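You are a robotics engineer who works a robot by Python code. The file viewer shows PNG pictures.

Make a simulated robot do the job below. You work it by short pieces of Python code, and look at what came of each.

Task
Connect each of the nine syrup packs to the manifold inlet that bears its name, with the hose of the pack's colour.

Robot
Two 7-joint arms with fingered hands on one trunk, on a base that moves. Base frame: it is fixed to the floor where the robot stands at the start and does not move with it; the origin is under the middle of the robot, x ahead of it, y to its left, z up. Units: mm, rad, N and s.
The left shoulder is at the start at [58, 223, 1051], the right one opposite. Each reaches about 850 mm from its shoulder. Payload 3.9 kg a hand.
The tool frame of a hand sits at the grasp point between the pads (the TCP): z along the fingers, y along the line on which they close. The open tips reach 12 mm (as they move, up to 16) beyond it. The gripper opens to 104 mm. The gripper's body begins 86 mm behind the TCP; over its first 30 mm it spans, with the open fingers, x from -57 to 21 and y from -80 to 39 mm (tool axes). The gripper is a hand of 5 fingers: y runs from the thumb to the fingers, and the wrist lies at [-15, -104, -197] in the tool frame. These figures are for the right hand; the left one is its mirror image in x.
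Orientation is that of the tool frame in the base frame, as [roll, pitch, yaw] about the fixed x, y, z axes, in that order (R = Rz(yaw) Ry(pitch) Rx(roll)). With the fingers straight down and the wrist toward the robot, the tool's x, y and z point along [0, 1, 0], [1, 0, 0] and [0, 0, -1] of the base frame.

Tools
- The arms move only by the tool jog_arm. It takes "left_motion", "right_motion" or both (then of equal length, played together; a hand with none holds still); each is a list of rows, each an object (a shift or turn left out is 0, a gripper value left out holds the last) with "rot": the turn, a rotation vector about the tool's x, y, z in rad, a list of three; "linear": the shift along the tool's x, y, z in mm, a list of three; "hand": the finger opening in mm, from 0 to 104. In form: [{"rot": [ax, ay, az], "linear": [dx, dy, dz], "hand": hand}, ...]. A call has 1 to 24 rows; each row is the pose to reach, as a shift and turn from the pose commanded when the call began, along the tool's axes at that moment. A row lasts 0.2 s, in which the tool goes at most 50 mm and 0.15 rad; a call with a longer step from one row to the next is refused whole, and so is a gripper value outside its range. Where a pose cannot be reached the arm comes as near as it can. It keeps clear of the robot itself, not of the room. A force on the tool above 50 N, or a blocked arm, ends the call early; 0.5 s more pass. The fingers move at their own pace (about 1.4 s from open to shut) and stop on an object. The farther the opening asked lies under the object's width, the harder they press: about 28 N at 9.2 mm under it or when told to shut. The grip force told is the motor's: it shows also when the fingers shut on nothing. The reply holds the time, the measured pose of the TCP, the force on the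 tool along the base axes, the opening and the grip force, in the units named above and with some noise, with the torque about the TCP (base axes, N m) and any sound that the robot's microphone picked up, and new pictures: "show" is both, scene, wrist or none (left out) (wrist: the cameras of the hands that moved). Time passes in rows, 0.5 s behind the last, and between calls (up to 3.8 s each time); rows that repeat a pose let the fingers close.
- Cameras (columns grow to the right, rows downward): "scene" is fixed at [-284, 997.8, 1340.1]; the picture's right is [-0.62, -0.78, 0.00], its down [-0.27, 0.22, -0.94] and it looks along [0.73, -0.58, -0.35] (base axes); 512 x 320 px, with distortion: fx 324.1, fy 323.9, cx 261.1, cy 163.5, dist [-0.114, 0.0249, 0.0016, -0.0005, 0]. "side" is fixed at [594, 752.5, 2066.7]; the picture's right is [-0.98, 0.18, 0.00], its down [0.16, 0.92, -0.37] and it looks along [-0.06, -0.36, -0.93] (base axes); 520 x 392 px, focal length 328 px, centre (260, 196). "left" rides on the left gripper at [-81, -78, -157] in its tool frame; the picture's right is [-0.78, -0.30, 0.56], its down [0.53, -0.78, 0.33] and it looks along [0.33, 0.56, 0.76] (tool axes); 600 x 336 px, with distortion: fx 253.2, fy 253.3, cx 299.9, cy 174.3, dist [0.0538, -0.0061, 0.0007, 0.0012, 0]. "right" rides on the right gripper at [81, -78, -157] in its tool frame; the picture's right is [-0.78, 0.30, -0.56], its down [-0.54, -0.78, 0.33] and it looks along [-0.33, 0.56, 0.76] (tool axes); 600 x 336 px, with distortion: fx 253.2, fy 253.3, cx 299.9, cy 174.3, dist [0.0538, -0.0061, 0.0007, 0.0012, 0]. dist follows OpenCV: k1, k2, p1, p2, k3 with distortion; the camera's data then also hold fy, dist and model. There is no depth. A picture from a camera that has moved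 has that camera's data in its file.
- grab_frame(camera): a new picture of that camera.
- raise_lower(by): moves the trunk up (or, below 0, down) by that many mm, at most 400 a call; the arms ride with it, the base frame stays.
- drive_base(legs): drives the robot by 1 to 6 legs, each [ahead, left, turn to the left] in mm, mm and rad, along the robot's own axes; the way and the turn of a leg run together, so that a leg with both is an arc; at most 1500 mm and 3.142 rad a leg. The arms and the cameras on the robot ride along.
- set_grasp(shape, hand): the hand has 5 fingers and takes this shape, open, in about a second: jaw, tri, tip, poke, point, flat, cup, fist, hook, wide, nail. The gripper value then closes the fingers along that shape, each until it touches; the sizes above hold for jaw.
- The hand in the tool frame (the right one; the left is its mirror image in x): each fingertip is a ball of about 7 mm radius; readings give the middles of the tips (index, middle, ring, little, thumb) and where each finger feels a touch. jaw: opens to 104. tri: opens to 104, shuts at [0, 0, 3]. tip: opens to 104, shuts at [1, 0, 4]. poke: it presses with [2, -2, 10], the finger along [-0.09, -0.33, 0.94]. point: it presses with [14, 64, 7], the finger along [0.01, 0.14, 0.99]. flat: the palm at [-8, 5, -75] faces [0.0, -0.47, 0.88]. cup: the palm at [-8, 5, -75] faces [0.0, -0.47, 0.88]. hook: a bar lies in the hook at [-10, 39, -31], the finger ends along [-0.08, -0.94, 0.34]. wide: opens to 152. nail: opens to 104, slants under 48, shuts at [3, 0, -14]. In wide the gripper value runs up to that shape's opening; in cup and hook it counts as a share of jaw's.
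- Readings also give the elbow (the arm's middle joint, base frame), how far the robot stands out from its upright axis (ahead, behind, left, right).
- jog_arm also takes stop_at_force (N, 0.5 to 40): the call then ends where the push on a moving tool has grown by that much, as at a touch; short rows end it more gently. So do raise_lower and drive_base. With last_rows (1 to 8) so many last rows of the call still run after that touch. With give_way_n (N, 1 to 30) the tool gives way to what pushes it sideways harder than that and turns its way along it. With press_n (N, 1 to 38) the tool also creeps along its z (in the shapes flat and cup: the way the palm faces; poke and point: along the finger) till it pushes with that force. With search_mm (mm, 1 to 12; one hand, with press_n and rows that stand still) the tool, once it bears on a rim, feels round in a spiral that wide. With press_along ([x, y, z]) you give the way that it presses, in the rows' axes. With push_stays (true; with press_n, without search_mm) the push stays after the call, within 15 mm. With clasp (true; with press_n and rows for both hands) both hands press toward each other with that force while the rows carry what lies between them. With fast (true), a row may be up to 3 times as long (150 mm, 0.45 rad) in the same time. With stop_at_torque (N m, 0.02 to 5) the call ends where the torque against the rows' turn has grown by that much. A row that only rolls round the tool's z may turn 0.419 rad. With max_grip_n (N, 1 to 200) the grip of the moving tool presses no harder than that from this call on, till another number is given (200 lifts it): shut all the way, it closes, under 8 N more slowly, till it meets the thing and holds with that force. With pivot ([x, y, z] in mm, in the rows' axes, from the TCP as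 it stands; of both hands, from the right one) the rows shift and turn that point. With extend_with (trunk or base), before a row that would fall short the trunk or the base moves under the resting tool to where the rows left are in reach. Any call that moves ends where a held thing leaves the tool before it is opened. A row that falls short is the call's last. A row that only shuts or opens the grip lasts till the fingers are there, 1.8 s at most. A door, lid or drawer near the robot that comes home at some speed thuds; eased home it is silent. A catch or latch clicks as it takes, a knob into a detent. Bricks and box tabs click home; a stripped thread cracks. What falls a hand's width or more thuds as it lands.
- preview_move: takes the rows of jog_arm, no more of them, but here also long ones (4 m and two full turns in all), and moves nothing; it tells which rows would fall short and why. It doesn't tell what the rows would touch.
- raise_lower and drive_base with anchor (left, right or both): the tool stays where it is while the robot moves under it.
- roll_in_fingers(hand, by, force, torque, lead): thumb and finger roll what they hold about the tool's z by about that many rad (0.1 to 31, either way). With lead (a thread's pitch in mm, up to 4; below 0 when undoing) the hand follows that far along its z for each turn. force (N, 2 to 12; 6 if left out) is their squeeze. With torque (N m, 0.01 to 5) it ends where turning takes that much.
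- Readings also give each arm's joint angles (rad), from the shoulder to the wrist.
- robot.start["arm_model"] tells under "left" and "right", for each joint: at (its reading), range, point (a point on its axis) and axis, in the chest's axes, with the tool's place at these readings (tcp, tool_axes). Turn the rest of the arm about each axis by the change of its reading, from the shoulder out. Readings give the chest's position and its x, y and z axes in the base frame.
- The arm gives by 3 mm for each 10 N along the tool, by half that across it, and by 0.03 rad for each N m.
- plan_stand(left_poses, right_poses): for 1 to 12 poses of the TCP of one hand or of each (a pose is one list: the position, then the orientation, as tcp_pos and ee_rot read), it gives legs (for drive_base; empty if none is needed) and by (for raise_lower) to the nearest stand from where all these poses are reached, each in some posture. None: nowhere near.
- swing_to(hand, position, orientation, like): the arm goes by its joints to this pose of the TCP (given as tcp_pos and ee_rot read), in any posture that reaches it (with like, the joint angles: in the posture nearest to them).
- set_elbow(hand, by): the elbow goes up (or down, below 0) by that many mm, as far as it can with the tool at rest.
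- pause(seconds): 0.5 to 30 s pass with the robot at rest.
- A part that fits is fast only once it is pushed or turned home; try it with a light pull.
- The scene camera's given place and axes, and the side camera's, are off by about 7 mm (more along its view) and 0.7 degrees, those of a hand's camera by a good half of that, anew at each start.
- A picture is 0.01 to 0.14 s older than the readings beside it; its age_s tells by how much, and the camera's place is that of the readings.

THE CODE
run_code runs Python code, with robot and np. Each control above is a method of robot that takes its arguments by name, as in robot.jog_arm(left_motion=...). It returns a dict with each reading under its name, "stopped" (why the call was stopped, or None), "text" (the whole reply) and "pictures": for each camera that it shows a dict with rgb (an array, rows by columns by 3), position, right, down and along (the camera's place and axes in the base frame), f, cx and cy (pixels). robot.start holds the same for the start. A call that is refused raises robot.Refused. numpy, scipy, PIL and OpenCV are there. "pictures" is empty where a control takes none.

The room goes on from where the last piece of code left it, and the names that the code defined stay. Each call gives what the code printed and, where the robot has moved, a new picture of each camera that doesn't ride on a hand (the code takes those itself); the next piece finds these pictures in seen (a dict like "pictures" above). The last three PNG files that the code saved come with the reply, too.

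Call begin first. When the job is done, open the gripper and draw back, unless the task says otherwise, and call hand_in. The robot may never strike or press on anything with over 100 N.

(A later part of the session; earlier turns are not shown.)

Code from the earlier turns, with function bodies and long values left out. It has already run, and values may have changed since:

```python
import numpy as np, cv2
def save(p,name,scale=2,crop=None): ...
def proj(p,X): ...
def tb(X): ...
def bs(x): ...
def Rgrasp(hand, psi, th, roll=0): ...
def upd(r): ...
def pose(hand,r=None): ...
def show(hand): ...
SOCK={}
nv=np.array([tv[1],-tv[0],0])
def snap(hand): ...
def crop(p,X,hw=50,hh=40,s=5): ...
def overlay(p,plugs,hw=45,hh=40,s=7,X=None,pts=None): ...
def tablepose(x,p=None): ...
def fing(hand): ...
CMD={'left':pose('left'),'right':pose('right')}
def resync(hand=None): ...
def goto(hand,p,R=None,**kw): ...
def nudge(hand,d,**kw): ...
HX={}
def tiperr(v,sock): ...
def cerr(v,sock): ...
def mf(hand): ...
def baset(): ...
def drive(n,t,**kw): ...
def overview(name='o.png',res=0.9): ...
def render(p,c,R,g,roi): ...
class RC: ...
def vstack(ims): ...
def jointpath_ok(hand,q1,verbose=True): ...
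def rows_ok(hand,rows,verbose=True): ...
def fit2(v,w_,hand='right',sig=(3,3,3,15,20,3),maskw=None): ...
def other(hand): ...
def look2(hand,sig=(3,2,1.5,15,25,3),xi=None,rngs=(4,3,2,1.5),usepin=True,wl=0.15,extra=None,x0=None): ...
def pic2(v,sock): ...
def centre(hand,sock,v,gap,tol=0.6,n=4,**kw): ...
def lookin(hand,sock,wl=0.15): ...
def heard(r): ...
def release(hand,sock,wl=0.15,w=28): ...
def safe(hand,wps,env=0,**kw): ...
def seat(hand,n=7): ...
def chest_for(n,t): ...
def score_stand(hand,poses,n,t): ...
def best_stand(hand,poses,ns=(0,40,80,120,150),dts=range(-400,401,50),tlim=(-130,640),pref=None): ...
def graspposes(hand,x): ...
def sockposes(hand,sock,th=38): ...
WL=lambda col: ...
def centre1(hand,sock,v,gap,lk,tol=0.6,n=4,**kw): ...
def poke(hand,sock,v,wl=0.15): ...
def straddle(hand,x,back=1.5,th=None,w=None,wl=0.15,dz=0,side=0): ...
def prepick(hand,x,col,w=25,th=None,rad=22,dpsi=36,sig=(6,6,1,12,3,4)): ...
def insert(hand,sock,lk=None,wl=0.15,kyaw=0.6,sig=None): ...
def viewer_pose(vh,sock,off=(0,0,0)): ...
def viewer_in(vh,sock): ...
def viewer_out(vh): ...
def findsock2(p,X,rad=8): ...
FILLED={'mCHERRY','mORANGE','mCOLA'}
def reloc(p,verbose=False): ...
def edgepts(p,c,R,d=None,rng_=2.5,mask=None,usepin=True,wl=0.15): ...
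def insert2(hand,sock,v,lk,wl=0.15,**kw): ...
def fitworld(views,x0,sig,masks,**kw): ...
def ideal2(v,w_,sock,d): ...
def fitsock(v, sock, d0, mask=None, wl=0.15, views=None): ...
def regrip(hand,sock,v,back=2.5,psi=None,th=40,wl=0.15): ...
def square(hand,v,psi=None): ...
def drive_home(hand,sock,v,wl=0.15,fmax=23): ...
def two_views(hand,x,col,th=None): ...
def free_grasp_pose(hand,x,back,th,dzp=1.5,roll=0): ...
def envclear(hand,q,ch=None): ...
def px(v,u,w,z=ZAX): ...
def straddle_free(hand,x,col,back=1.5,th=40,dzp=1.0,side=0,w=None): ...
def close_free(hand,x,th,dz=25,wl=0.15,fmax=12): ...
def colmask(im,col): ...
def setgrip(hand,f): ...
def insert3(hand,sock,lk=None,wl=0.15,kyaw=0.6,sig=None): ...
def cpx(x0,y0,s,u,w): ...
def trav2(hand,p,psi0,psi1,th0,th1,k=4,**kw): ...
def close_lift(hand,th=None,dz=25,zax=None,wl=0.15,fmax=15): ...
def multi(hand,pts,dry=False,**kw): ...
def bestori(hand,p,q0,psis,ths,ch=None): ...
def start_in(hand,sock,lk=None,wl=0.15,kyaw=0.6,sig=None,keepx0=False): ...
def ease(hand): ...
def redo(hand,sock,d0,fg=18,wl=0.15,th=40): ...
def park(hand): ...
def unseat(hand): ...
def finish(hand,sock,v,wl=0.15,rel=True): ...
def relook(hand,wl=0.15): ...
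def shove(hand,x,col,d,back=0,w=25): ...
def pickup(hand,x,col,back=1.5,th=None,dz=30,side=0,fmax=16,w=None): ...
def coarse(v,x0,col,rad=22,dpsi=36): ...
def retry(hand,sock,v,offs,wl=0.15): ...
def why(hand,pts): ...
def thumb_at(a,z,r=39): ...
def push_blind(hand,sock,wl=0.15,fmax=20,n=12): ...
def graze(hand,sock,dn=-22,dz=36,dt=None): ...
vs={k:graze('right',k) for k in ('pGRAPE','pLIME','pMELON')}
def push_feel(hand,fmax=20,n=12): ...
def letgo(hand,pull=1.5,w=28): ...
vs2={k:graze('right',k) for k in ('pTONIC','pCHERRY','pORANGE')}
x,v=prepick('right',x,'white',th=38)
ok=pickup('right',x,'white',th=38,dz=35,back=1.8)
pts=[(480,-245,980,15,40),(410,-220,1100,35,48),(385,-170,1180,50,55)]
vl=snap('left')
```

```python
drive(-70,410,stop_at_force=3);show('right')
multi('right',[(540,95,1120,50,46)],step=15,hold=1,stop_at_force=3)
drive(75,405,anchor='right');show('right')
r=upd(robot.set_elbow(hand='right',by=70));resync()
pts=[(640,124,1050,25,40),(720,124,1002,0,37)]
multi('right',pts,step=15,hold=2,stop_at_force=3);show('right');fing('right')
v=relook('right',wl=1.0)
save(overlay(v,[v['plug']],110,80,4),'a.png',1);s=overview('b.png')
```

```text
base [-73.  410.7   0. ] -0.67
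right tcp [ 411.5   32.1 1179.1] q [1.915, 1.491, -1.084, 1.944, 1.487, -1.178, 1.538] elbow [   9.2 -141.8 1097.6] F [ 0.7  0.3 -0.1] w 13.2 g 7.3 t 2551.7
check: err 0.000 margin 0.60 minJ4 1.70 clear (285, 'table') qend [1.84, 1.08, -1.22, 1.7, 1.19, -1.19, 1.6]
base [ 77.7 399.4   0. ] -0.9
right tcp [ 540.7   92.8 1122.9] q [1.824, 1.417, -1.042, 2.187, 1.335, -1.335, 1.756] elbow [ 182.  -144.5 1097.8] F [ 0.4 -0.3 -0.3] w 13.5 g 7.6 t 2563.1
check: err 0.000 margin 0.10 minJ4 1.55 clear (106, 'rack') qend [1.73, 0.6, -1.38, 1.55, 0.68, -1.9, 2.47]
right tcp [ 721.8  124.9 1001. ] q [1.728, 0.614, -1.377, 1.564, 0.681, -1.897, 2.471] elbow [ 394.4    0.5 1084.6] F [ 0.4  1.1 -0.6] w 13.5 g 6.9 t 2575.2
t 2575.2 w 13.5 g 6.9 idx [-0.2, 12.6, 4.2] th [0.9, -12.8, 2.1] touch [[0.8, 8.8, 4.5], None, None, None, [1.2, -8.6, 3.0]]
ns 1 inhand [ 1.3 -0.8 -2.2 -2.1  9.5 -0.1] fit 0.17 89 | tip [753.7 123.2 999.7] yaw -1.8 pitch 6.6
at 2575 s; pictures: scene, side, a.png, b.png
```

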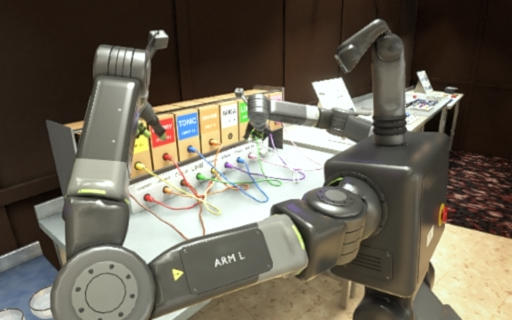

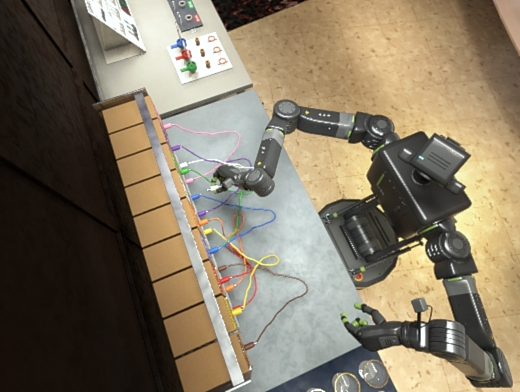

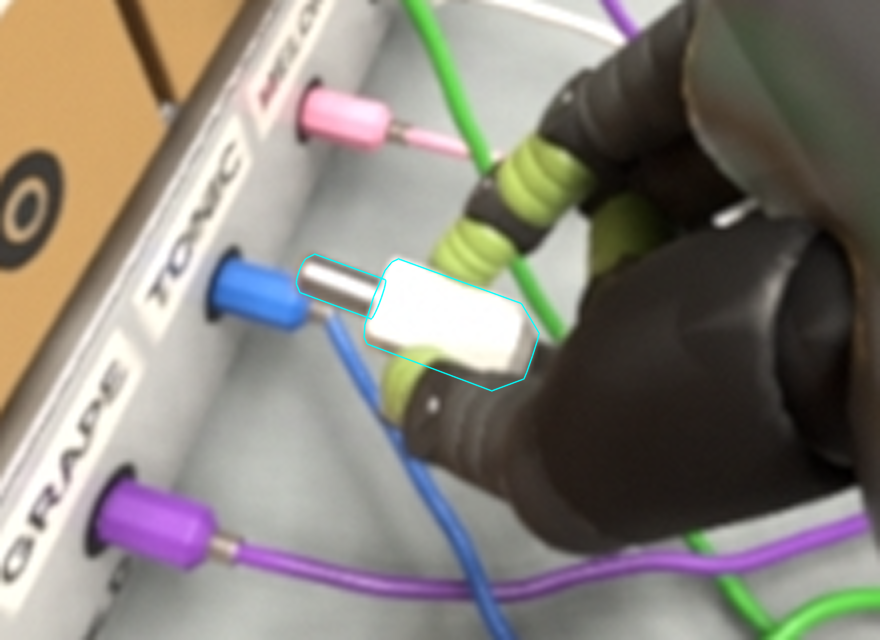

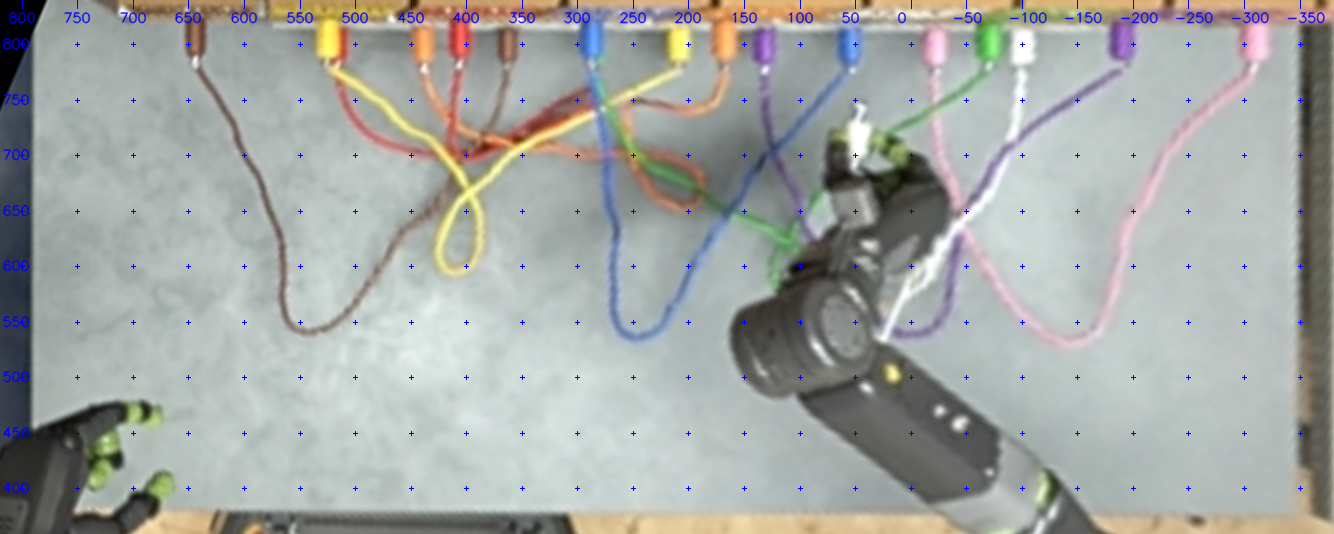

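```python
r=upd(robot.set_elbow(hand='right',by=55));resync();show('right')
v,ok=start_in('right','pSODA',wl=1.0);print(ok)
```

```text
right tcp [ 721.3  124.8 1001.5] q [1.963, 0.616, -1.724, 1.562, 0.913, -1.749, 2.621] elbow [ 387.9    2.  1143.5] F [-0.1 -0.5  0. ] w 11.5 g 7.7 t 2576.3
check: err 0.000 margin 0.28 minJ4 1.03 clear (22, 'rack') qend [1.92, 0.38, -1.73, 1.03, 0.95, -1.59, 2.33]
ns 1 inhand [ 2.  -0.5 -2.1 -2.8 13.2 -0. ] fit 0.16 96 | tip [803.4 124.8 996.4] yaw -1.5 pitch 5.1
  err [13.5 -0.8 -2. ]
ns 1 inhand [ 1.7 -0.5 -2.2 -2.  12.9 -0.1] fit 0.11 96 | tip [811.9 123.5 993.3] yaw -0.9 pitch 4.8
  err [5.  0.6 1.1]
ns 1 inhand [ 1.7 -0.5 -2.2 -1.9 12.9 -0.1] fit 0.12 91 | tip [812.5 124.2 995.3] yaw -0.9 pitch 4.9
  err [ 4.5 -0.2 -0.9]
ns 1 inhand [ 1.7 -0.5 -2.2 -2.  12.7 -0.1] fit 0.12 94 | tip [812.2 124.  994.1] yaw -0.8 pitch 4.7
  err [4.8 0.  0.4]
STOPPED: stopped in row 9 (right hand): the force on the tool changed by as much as was asked; the commanded pose now lies on the row's line, as far along as the tool got
right tcp [788.8 124.1 997.4] q [1.925, 0.435, -1.717, 1.131, 0.948, -1.623, 2.372] elbow [ 417.3   56.7 1142.7] F [-2.5 -0.5 -1. ] w 13.7 g 10.6 t 2582.6
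ns 0 inhand [ 0.2 -0.5 -2.2  0.1 13.1 -0.1] fit 0.29 47 | tip [817.7 124.7 995.1] yaw 1.2 pitch 5.0
tip err [-0.8 -0.6 -0.7] centre err [28.3 -0.   1.8]
False
at 2583 s; pictures: scene, side, a.png
```

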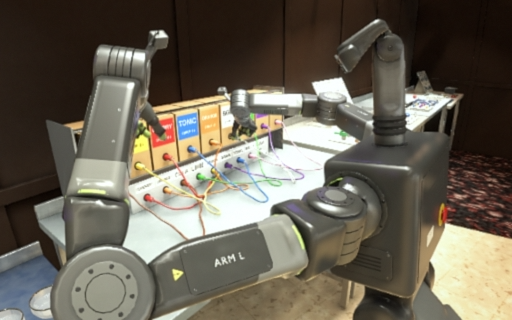

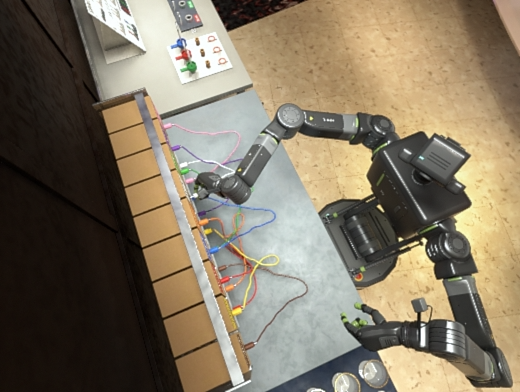

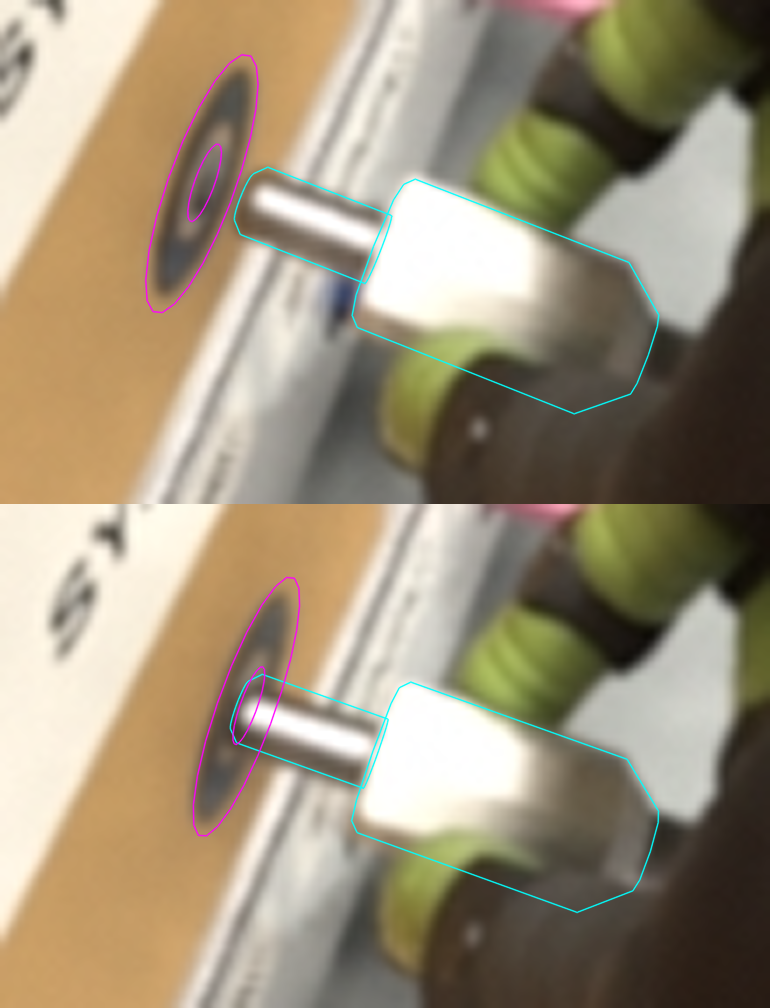

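```python
nudge('right',[-7,0,0],step=3,hold=1)
viewer_in('left','pSODA')
v=look2('right',wl=1.0);print(tiperr(v,'pSODA'))
save(pic2(v,'pSODA'),'a.png',1);save(v['w'],'b.png',2)
```

```text
left tcp [ 637.2  301.8 1045.1] q [1.758, 0.188, -1.187, 1.127, 1.726, -1.501, 2.047] elbow [ 451.2  663.8 1109.5] F [-0.3 -0.2  0.2] w 26.5 g 0.0 t 2587.4
ns 1 1 inhand [ 1.8  0.4 -1.9  0.5 15.5 -0.2] fit 0.16 [97, 49] sdp 1.3 | tip [811.2 124.4 996. ] yaw 1.6 pitch 7.5
[ 5.8 -0.4 -1.6]
at 2587 s; pictures: scene, side, a.png, b.png
```

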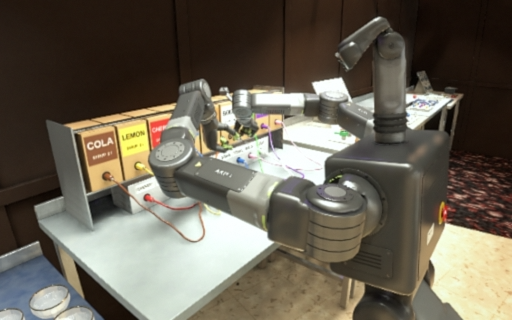

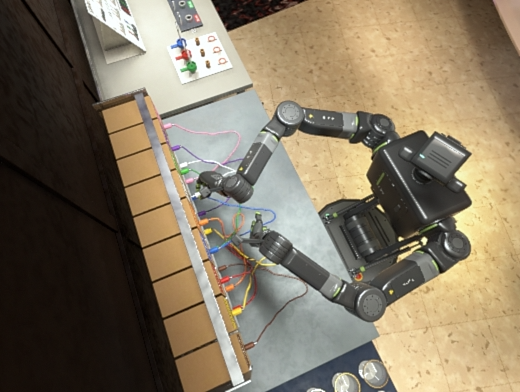

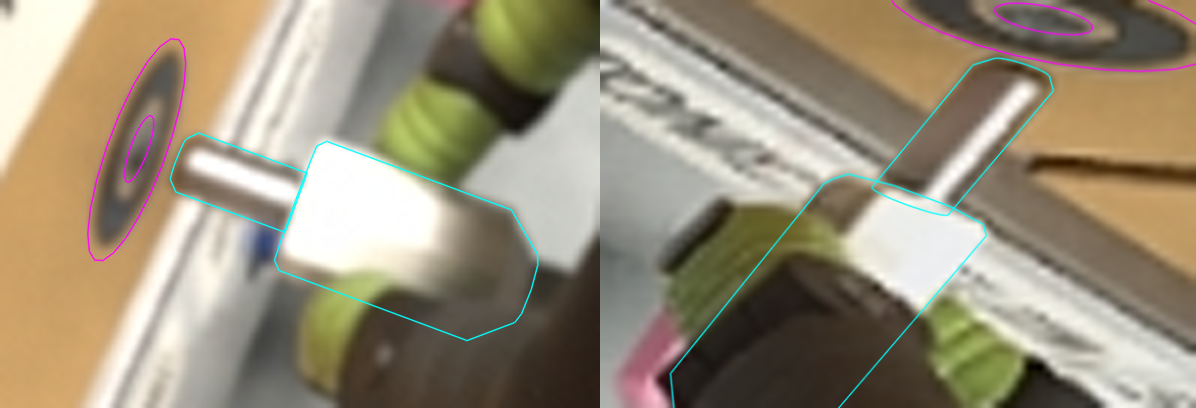

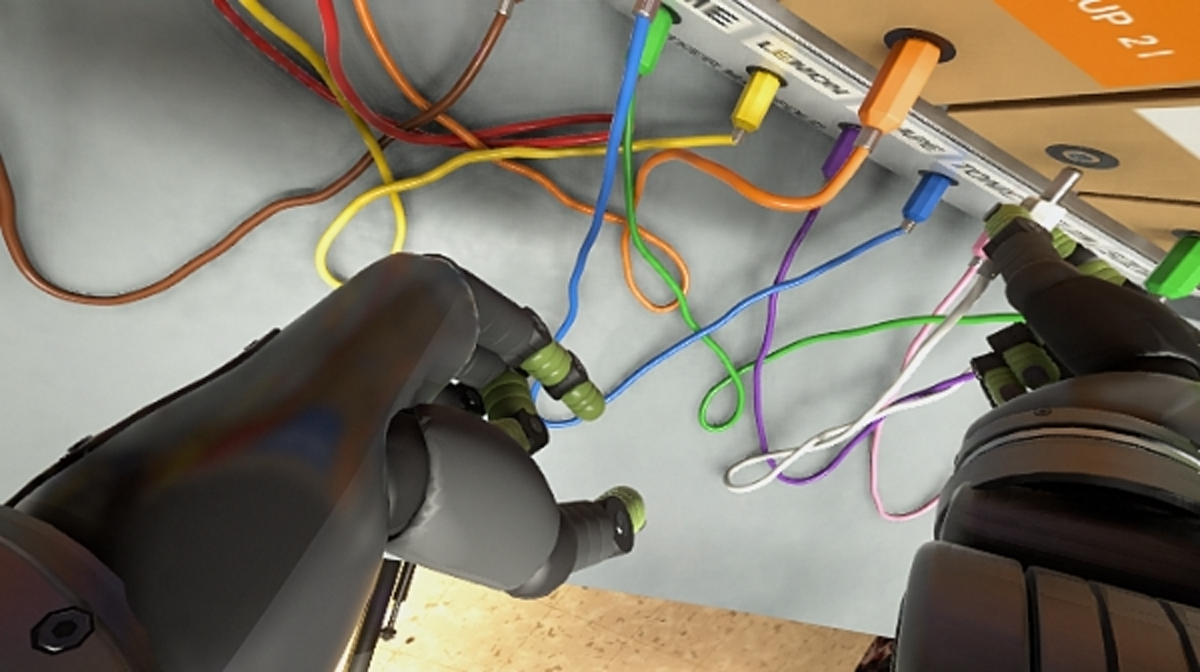

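```python
v=centre1('right','pSODA',v,4,look2,wl=1.0)
im=[pic2(v,'pSODA')]
e=tiperr(v,'pSODA')
r=nudge('right',[e[0]+3.5,e[1]*0.7,e[2]*0.7],step=1,stop_at_force=2.5,hold=1);show('right')
v=look2('right',x0=HX['right'].copy(),sig=(2,1,.6,5,3,1),rngs=(3,2,1.5,1.5),usepin=False,wl=1.0);print(tiperr(v,'pSODA'),cerr(v,'pSODA'))
im.append(pic2(v,'pSODA'));save(vstack(im),'a.png',1)
```

```text
err [ 5.8 -0.4 -1.6]
ns 1 1 inhand [ 1.5  0.5 -1.2 -1.3 14.4  0.1] fit 0.2 [96, 46] sdp 1.3 | tip [812.7 123.9 995. ] yaw -0.2 pitch 6.3
  err [ 4.2  0.1 -0.6]
ns 1 1 inhand [ 1.7  0.2 -1.9 -0.7 15.8 -0.2] fit 0.18 [91, 49] sdp 1.4 | tip [813.3 124.8 994.5] yaw 0.5 pitch 7.7
  err [ 3.7 -0.8 -0.1]
ns 1 1 inhand [ 1.6  0.3 -1.7 -1.5 14.1 -0.2] fit 0.17 [93, 44] sdp 1.3 | tip [812.9 123.8 993.6] yaw -0.3 pitch 6.1
  err [4.1 0.3 0.8]
ns 1 1 inhand [ 1.6  0.3 -1.8 -1.  15.   0.3] fit 0.15 [94, 44] sdp 1.3 | tip [812.9 123.8 994.3] yaw 0.1 pitch 7.0
right tcp [788.4 123.5 995.4] q [1.909, 0.429, -1.712, 1.127, 0.937, -1.621, 2.375] elbow [ 416.3   53.4 1144.8] F [-1.5 -0.3 -1.4] w 10.7 g 7.3 t 2592.9
ns 0 0 inhand [ 1.1 -0.1 -1.7 -2.4 19.9  0.4] fit 0.32 [49, 14] sdp 1.9 | tip [820.7 124.3 995.9] yaw -1.2 pitch 11.8
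[-3.8 -0.2 -1.5] [24.8 -0.8  4.5]
at 2593 s; pictures: scene, side, a.png
```

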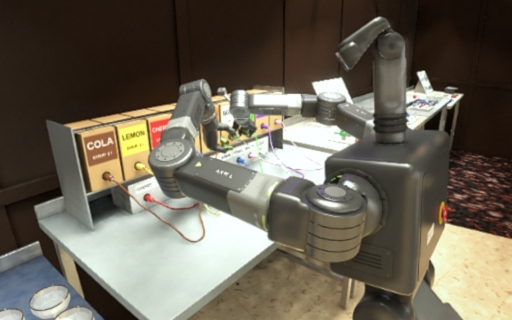

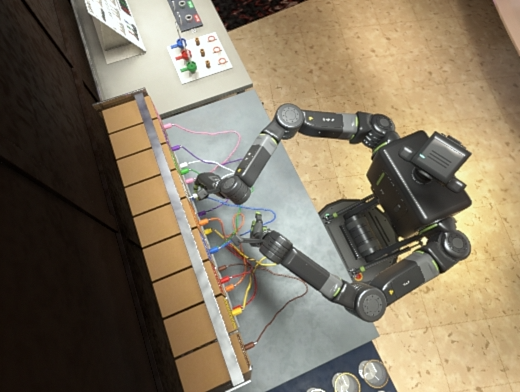

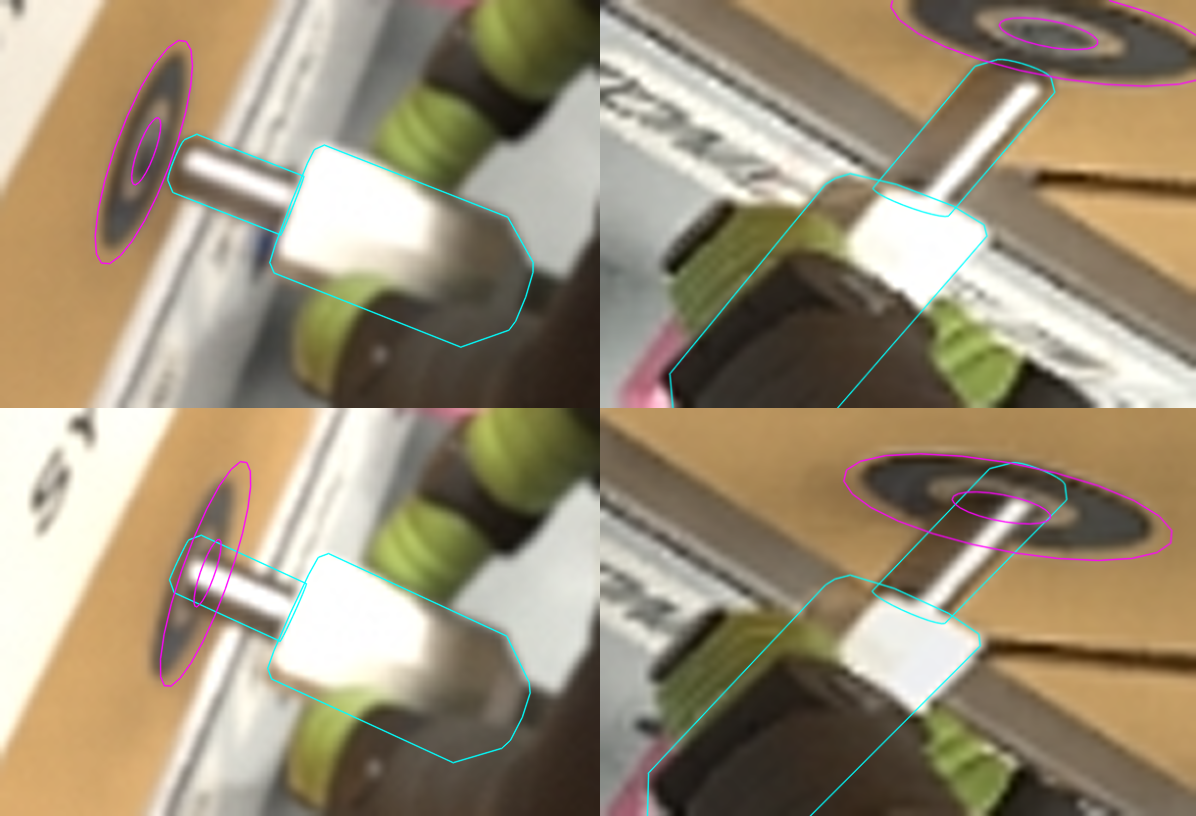

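```python
for i in range(2):
    nudge('right',[1.0,0,1.7],step=1,hold=3);print(mf('right'),tb(pose('right')[0]));fing('right')
v=look2('right',x0=HX['right'].copy(),sig=(2,1,.6,5,8,1),rngs=(3,2,1.5,1.5),usepin=False,wl=1.0);print(tiperr(v,'pSODA'),cerr(v,'pSODA'))
save(pic2(v,'pSODA'),'a.png',1)
```

```text
!! off target 3.8 0.002
[-1.5 -1.1 -0.7] [788.5 124.1 996.5]
t 2594.0 w 11.0 g 7.4 idx [-0.6, 12.4, 4.5] th [0.9, -12.1, 2.6] touch [[1.0, 9.2, 4.1], None, None, None, [1.2, -7.6, 3.5]]
[-2.4 -1.5 -0.9] [790.8 122.9 998.2]
t 2595.2 w 11.2 g 15.8 idx [2.7, 12.7, 4.5] th [0.9, -12.1, 2.6] touch [[2.3, 9.8, 4.5], None, None, None, [1.4, -8.4, 3.7]]
ns 0 0 inhand [ 0.8 -0.3 -1.4  4.2 19.5  0.4] fit 0.23 [50, 12] sdp 2.0 | tip [820.9 125.6 999.5] yaw 5.0 pitch 11.4
[-3.9 -1.5 -5.1] [24.6  1.   0.6]
at 2595 s; pictures: scene, side, a.png
```

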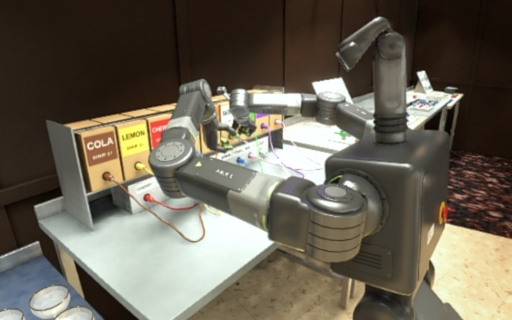

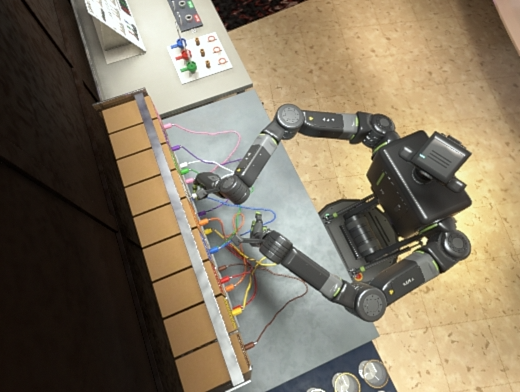

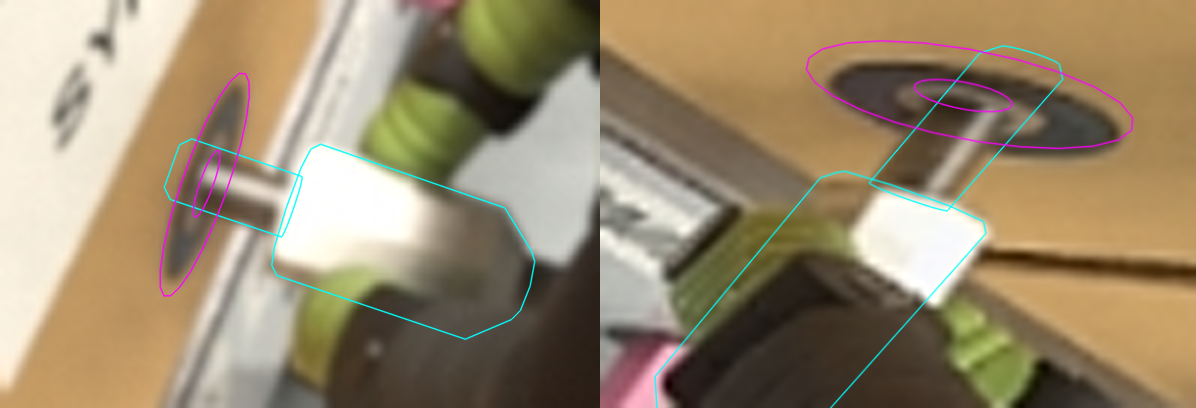

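```python
sn=push_feel('right');print(sn)
v=snap('right');w_=snap('left')
save(np.hstack([crop(z,SOCK['pSODA']-13*nv,45,36,7)[0] for z in (v,w_)]),'a.png',1)
```

```text
tcp [792.6 123.9 998.5] F [-4.3 -0.2 -0.5] tips [0.5, 13.2, 4.5] [0.9, -12.1, 2.6]
  !! off target 3.6 0.005
  tcp [794.6 123.9 998.7] F [-2.9 -0.  -0.8] tips [0.5, 13.2, 4.5] [0.9, -12.1, 2.6]
  !! off target 3.6 0.006
  tcp [797.1 124.  999.1] F [-5.7 -0.8 -0.7] tips [0.5, 13.2, 4.5] [-0.2, -13.3, 2.6]
  !! off target 5.1 0.006
  tcp [798.  123.6 998.8] F [-9.1 -0.3 -0.2] tips [0.5, 13.2, 4.5] [-0.2, -13.3, 2.6]
  !! off target 5.7 0.007
  tcp [800.  123.8 998. ] F [-12.8   0.2   0.5] tips [0.5, 13.2, 4.5] [-0.2, -13.3, 2.6]
  >> heard: snap
  !! off target 5.2 0.006
  tcp [802.7 124.3 999.4] F [-8.9 -0.  -0.1] tips [0.5, 13.2, 4.5] [1.1, -13.4, 2.9]
True
at 2603 s; pictures: scene, side, a.png
```

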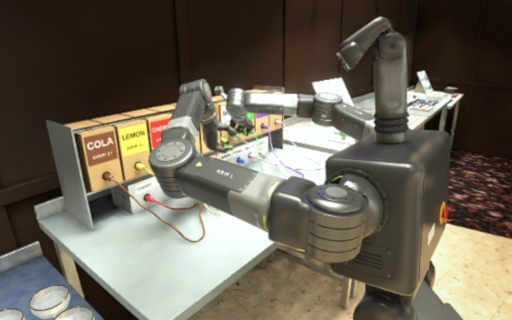

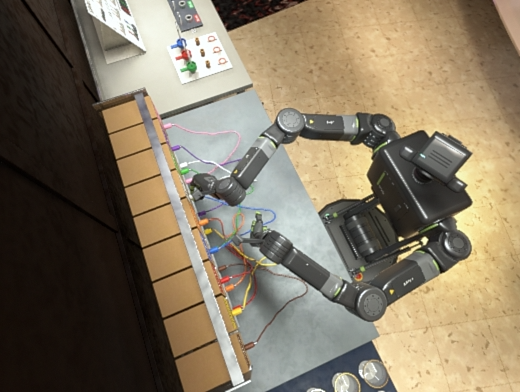

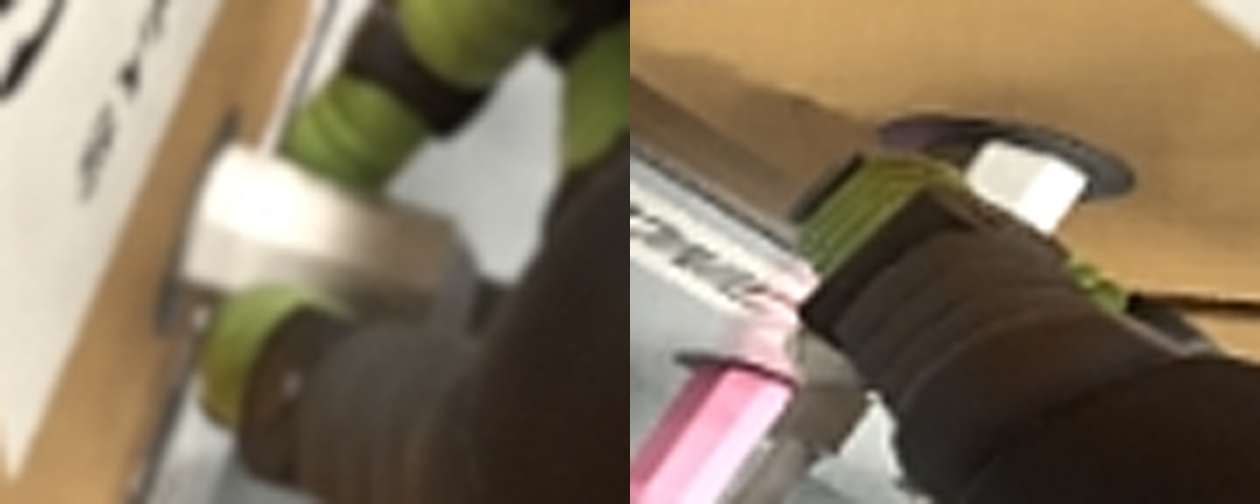

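```python
nudge('right',[1.8,0,0],step=1,hold=3);print(mf('right'),tb(pose('right')[0]))
FILLED.add('pSODA');print(letgo('right',pull=1.2))
nudge('right',[-12,0,28],step=8);nudge('right',[-25,0,15],step=15)
w_=snap('left');save(w_,'b.png',2)
viewer_out('left');show('left')
vs2['pSODA']=graze('right','pSODA')
save(np.hstack([crop(z,SOCK[k]-13*nv,32,30,7)[0] for k,z in (('pSODA',vs2['pSODA']),('pORANGE',vs2['pORANGE']),('pLIME',vs['pLIME']))]),'a.png',1)
print(len(FILLED))
```

```text
!! off target 6.5 0.005
[-12.1  -0.1   0.7] [803.1 124.5 999.3]
  !! off target 4.2 0.005
  !! off target 5.0 0.004
  !! off target 5.7 0.006
pull [ 2.2 -0.2  1.4] [801.6 124.7 997.9]
  !! off target 4.4 0.005
t 2611.7 w 25.7 g 0.0 idx [-0.2, 22.2, 5.5] th [0.2, -21.3, 3.3] touch None
True
left tcp [ 504.9  671.7 1170. ] q [1.792, 1.337, -0.803, 1.983, 1.768, -1.443, 1.19] elbow [ 220.4  938.7 1100.8] F [0.1 0.5 0.3] w 26.5 g 0.0 t 2617.4
18
at 2622 s; pictures: scene, side, b.png, a.png
```

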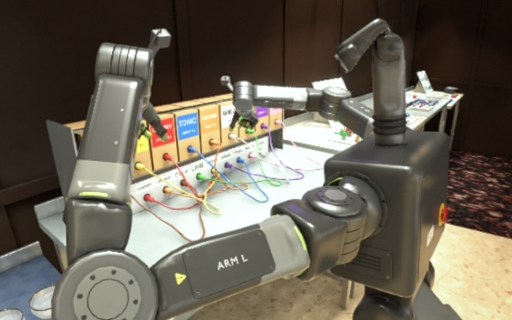

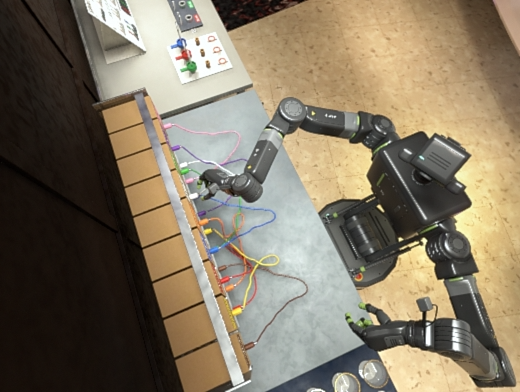

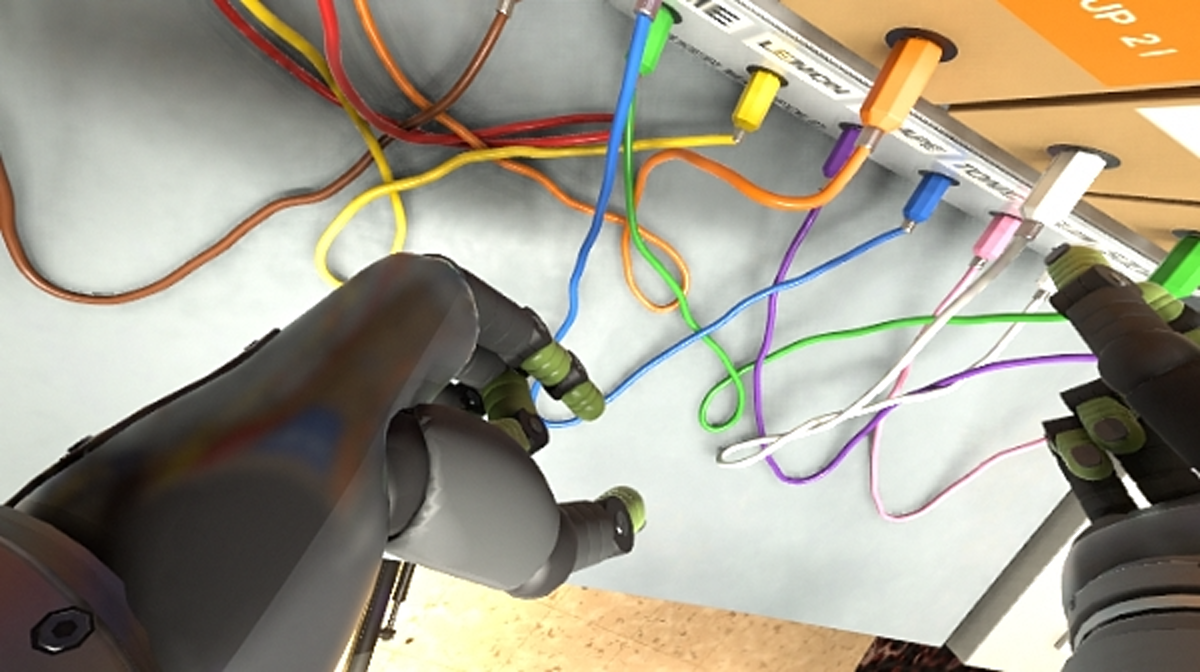

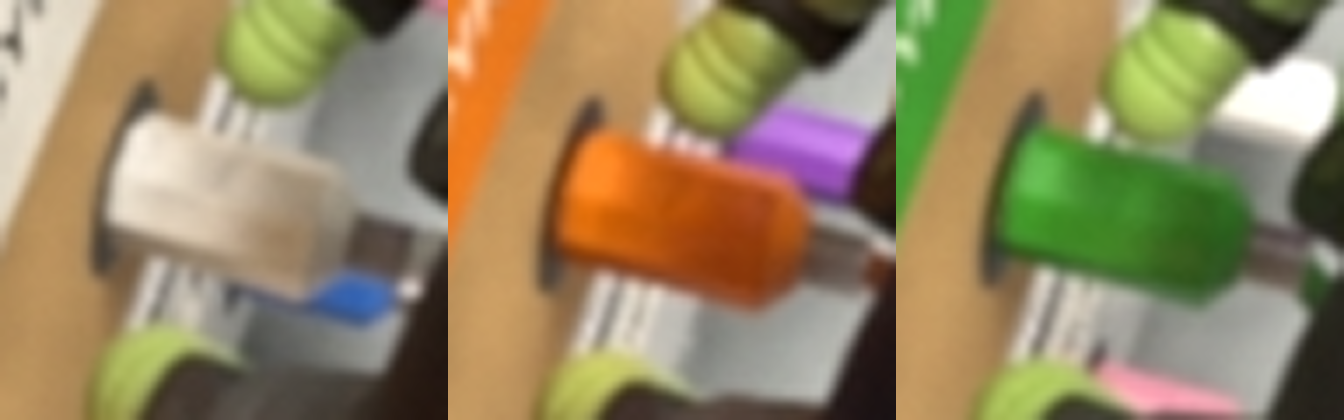

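```python
multi('right',[(690,120,1075,5,38),(620,120,1110,35,40)],step=20,stop_at_force=4)
park('right');show('right')
print(tb(w_['position']),tb(w_['along']))
s=overview('b.png')
```

```text
check: err 0.000 margin 0.19 minJ4 1.43 clear (114, 'rack') qend [2.15, 1.07, -1.52, 2.01, 1.12, -1.51, 2.08]
right tcp [ 508.   128.7 1169.4] q [2.094, 1.344, -1.185, 1.957, 1.815, -1.325, 1.141] elbow [ 199.4 -136.4 1119.8] F [-0.8 -0.   0. ] w 25.7 g 0.0 t 2632.6
[ 720.7  375.  1195.2] [-0.3 -0.3 -0.9]
at 2633 s; pictures: scene, side, b.png
```

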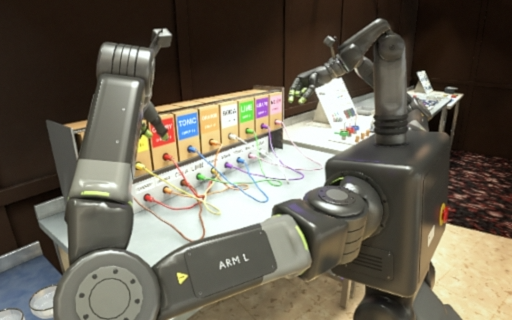

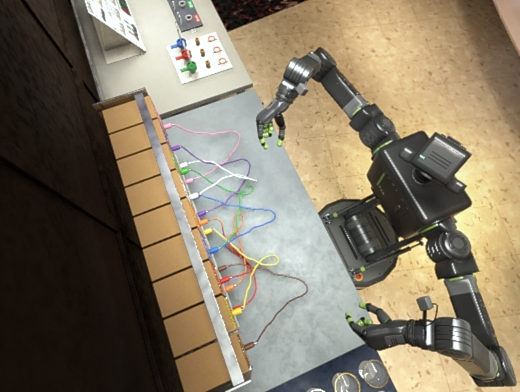

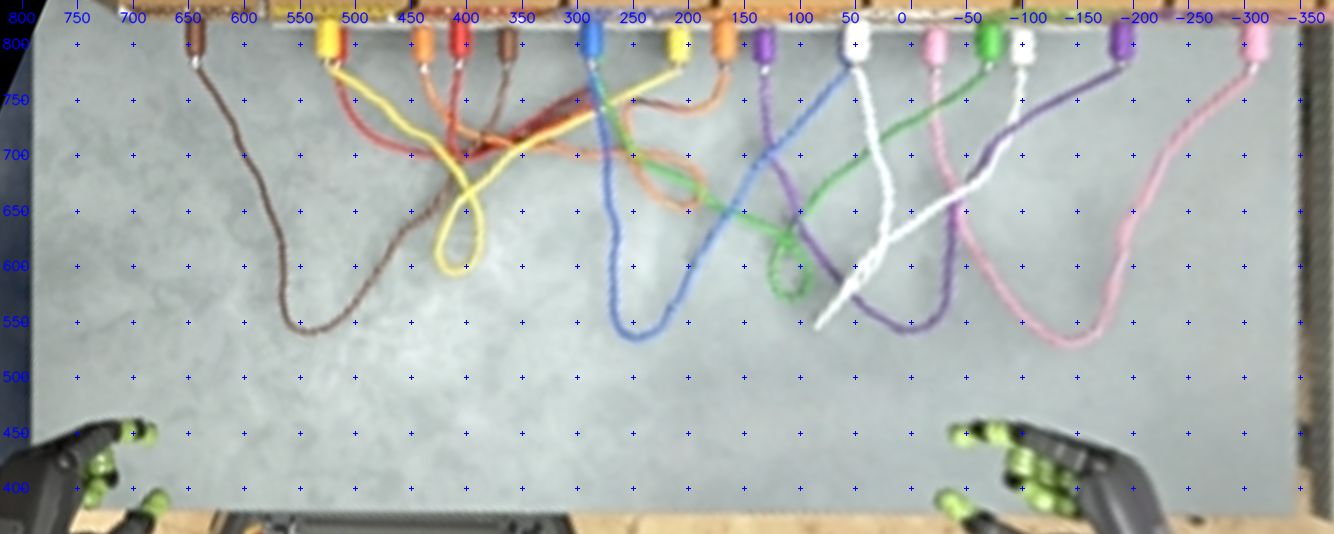

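```python
r=upd(robot.set_elbow(hand='left',by=40));resync()
multi('left',[(620,660,1110,-35,40),(700,660,1075,-5,38),(755,660,1055,0,38)],step=25,stop_at_force=3)
SV=[]
def survey_here():
    p=tb(CMD['left'][0]);goto('left',bs([790,p[1],1040]),Rgrasp('left',0,38),step=8,hold=2,stop_at_force=3)
    v=snap('left');SV.append(v);goto('left',bs([750,p[1],1058]),step=15);print(tb(v['position']))
survey_here()
for t in (295,190):
    drive(75,t,stop_at_force=3);survey_here()
save(vstack([z['rgb'] for z in SV[:2]]),'a.png',2)
```

```text
check: err 0.000 margin 0.03 minJ4 1.37 clear (105, 'rack') qend [1.83, 0.53, -1.38, 1.37, 0.7, -1.89, 2.39]
  !! off target 3.9 0.011
[ 760.9  582.4 1211.1]
base [ 71.9 298.2   0. ] -1.13
[ 760.9  480.9 1210.1]
base [ 77.2 187.3   0. ] -1.02
[ 763.5  372.4 1210.8]
at 2662 s; pictures: scene, side, a.png
```

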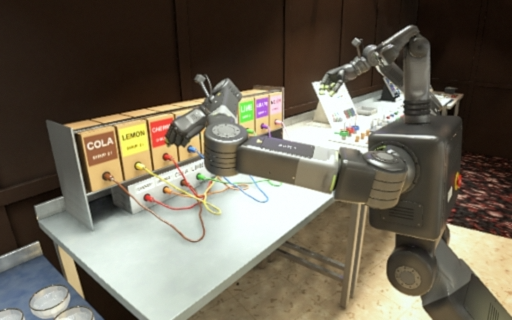

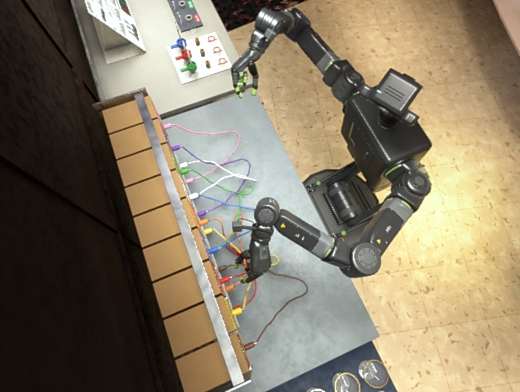

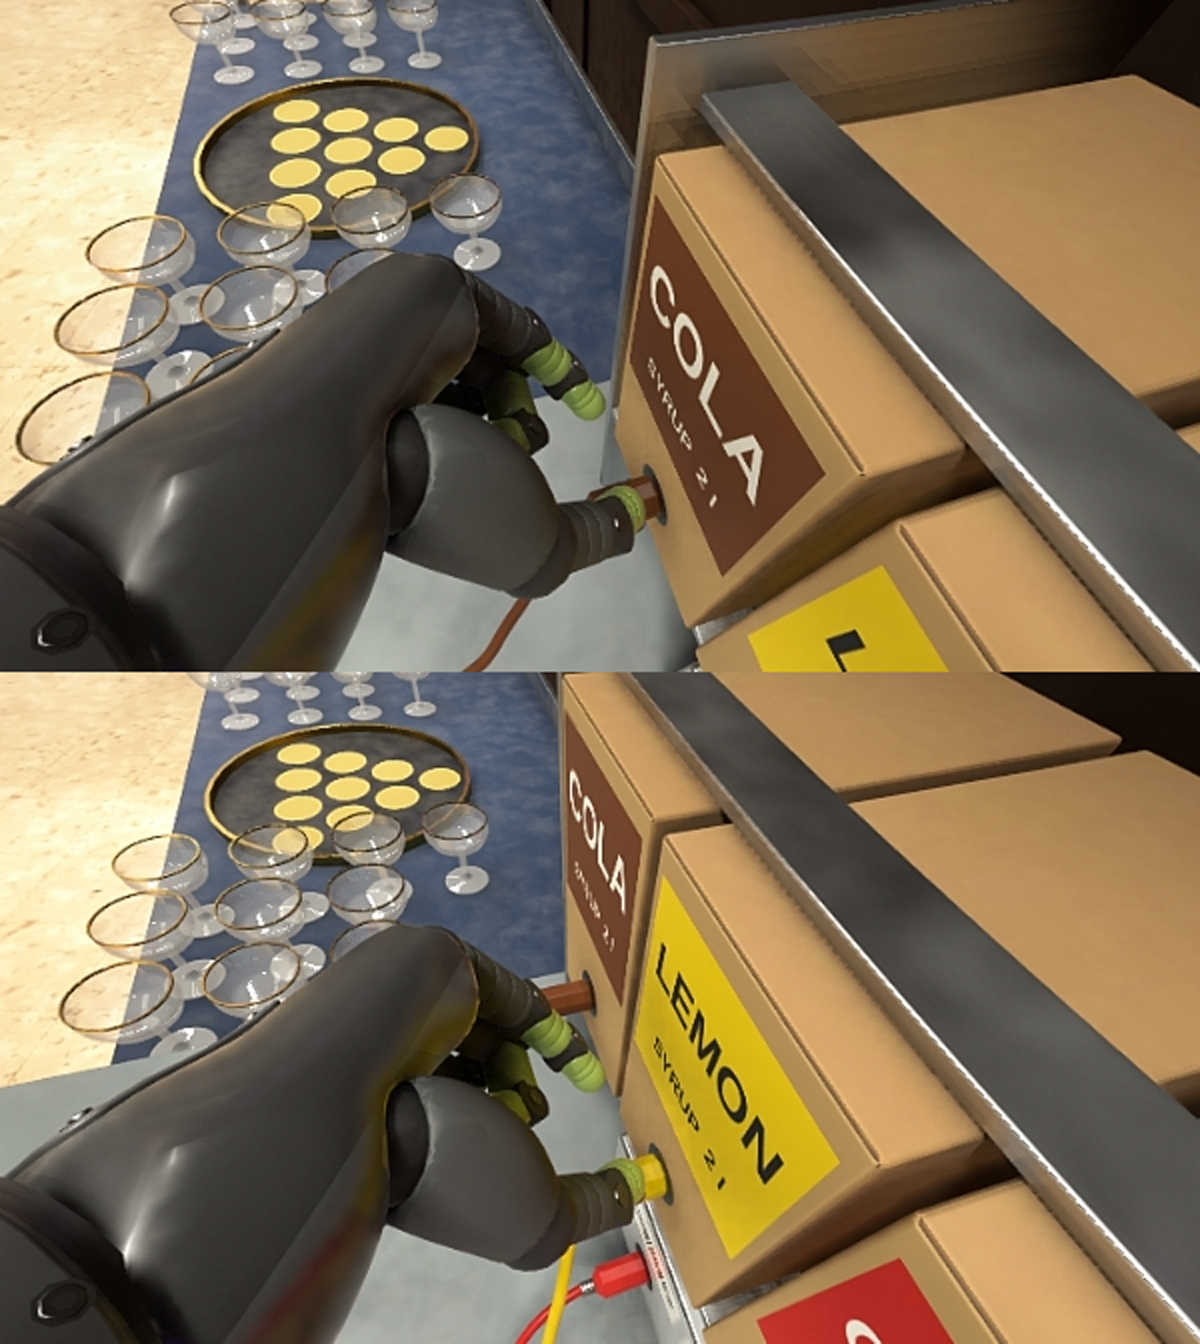

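```python
for t in (85,-20,-125,-230,-335):
    drive(72,t,stop_at_force=3);survey_here()
def tile(k):
    X=SOCK[k]-11*nv;best=None
    for v in SV:
        u,w=proj(v,X)
        if not(20<u<580 and 10<w<322): continue
        # keep away from the hand's own outline
        if u<340 and 225<w<275: pen=300
        elif u<320 and 160<w<=225: pen=250
        else: pen=0
        d=np.linalg.norm(v['position']-X)+pen
        if best is None or d<best[0]:best=(d,v)
    if best is None: return np.zeros((220,260,3),np.uint8)
    im=crop(best[1],X,26,22,5)[0].copy();cv2.putText(im,k,(3,14),cv2.FONT_HERSHEY_SIMPLEX,0.5,(0,255,255),1,cv2.LINE_AA);return im
for nm,pre in (('a.png','p'),('b.png','m')):
    ks=sorted([k for k in SOCK if k[0]==pre],key=lambda k:-tb(SOCK[k])[1]);T=[tile(k) for k in ks]
    save(vstack([np.hstack(T[:5]),np.hstack(T[5:])]),nm,1)
```

```text
base [70.6 87.   0. ] -0.84
[ 761.6  271.4 1209.9]
base [ 72.4 -18.6   0. ] -0.96
[ 761.4  161.7 1210.4]
base [  71.  -124.2    0. ] -0.84
[ 762.    55.9 1210.8]
base [  70.3 -229.2    0. ] -1.02
[ 760.6  -47.8 1210.6]
base [  76.2 -342.4    0. ] -0.79
[ 761.3 -155.7 1210.7]
at 2694 s; pictures: scene, side, a.png, b.png
```

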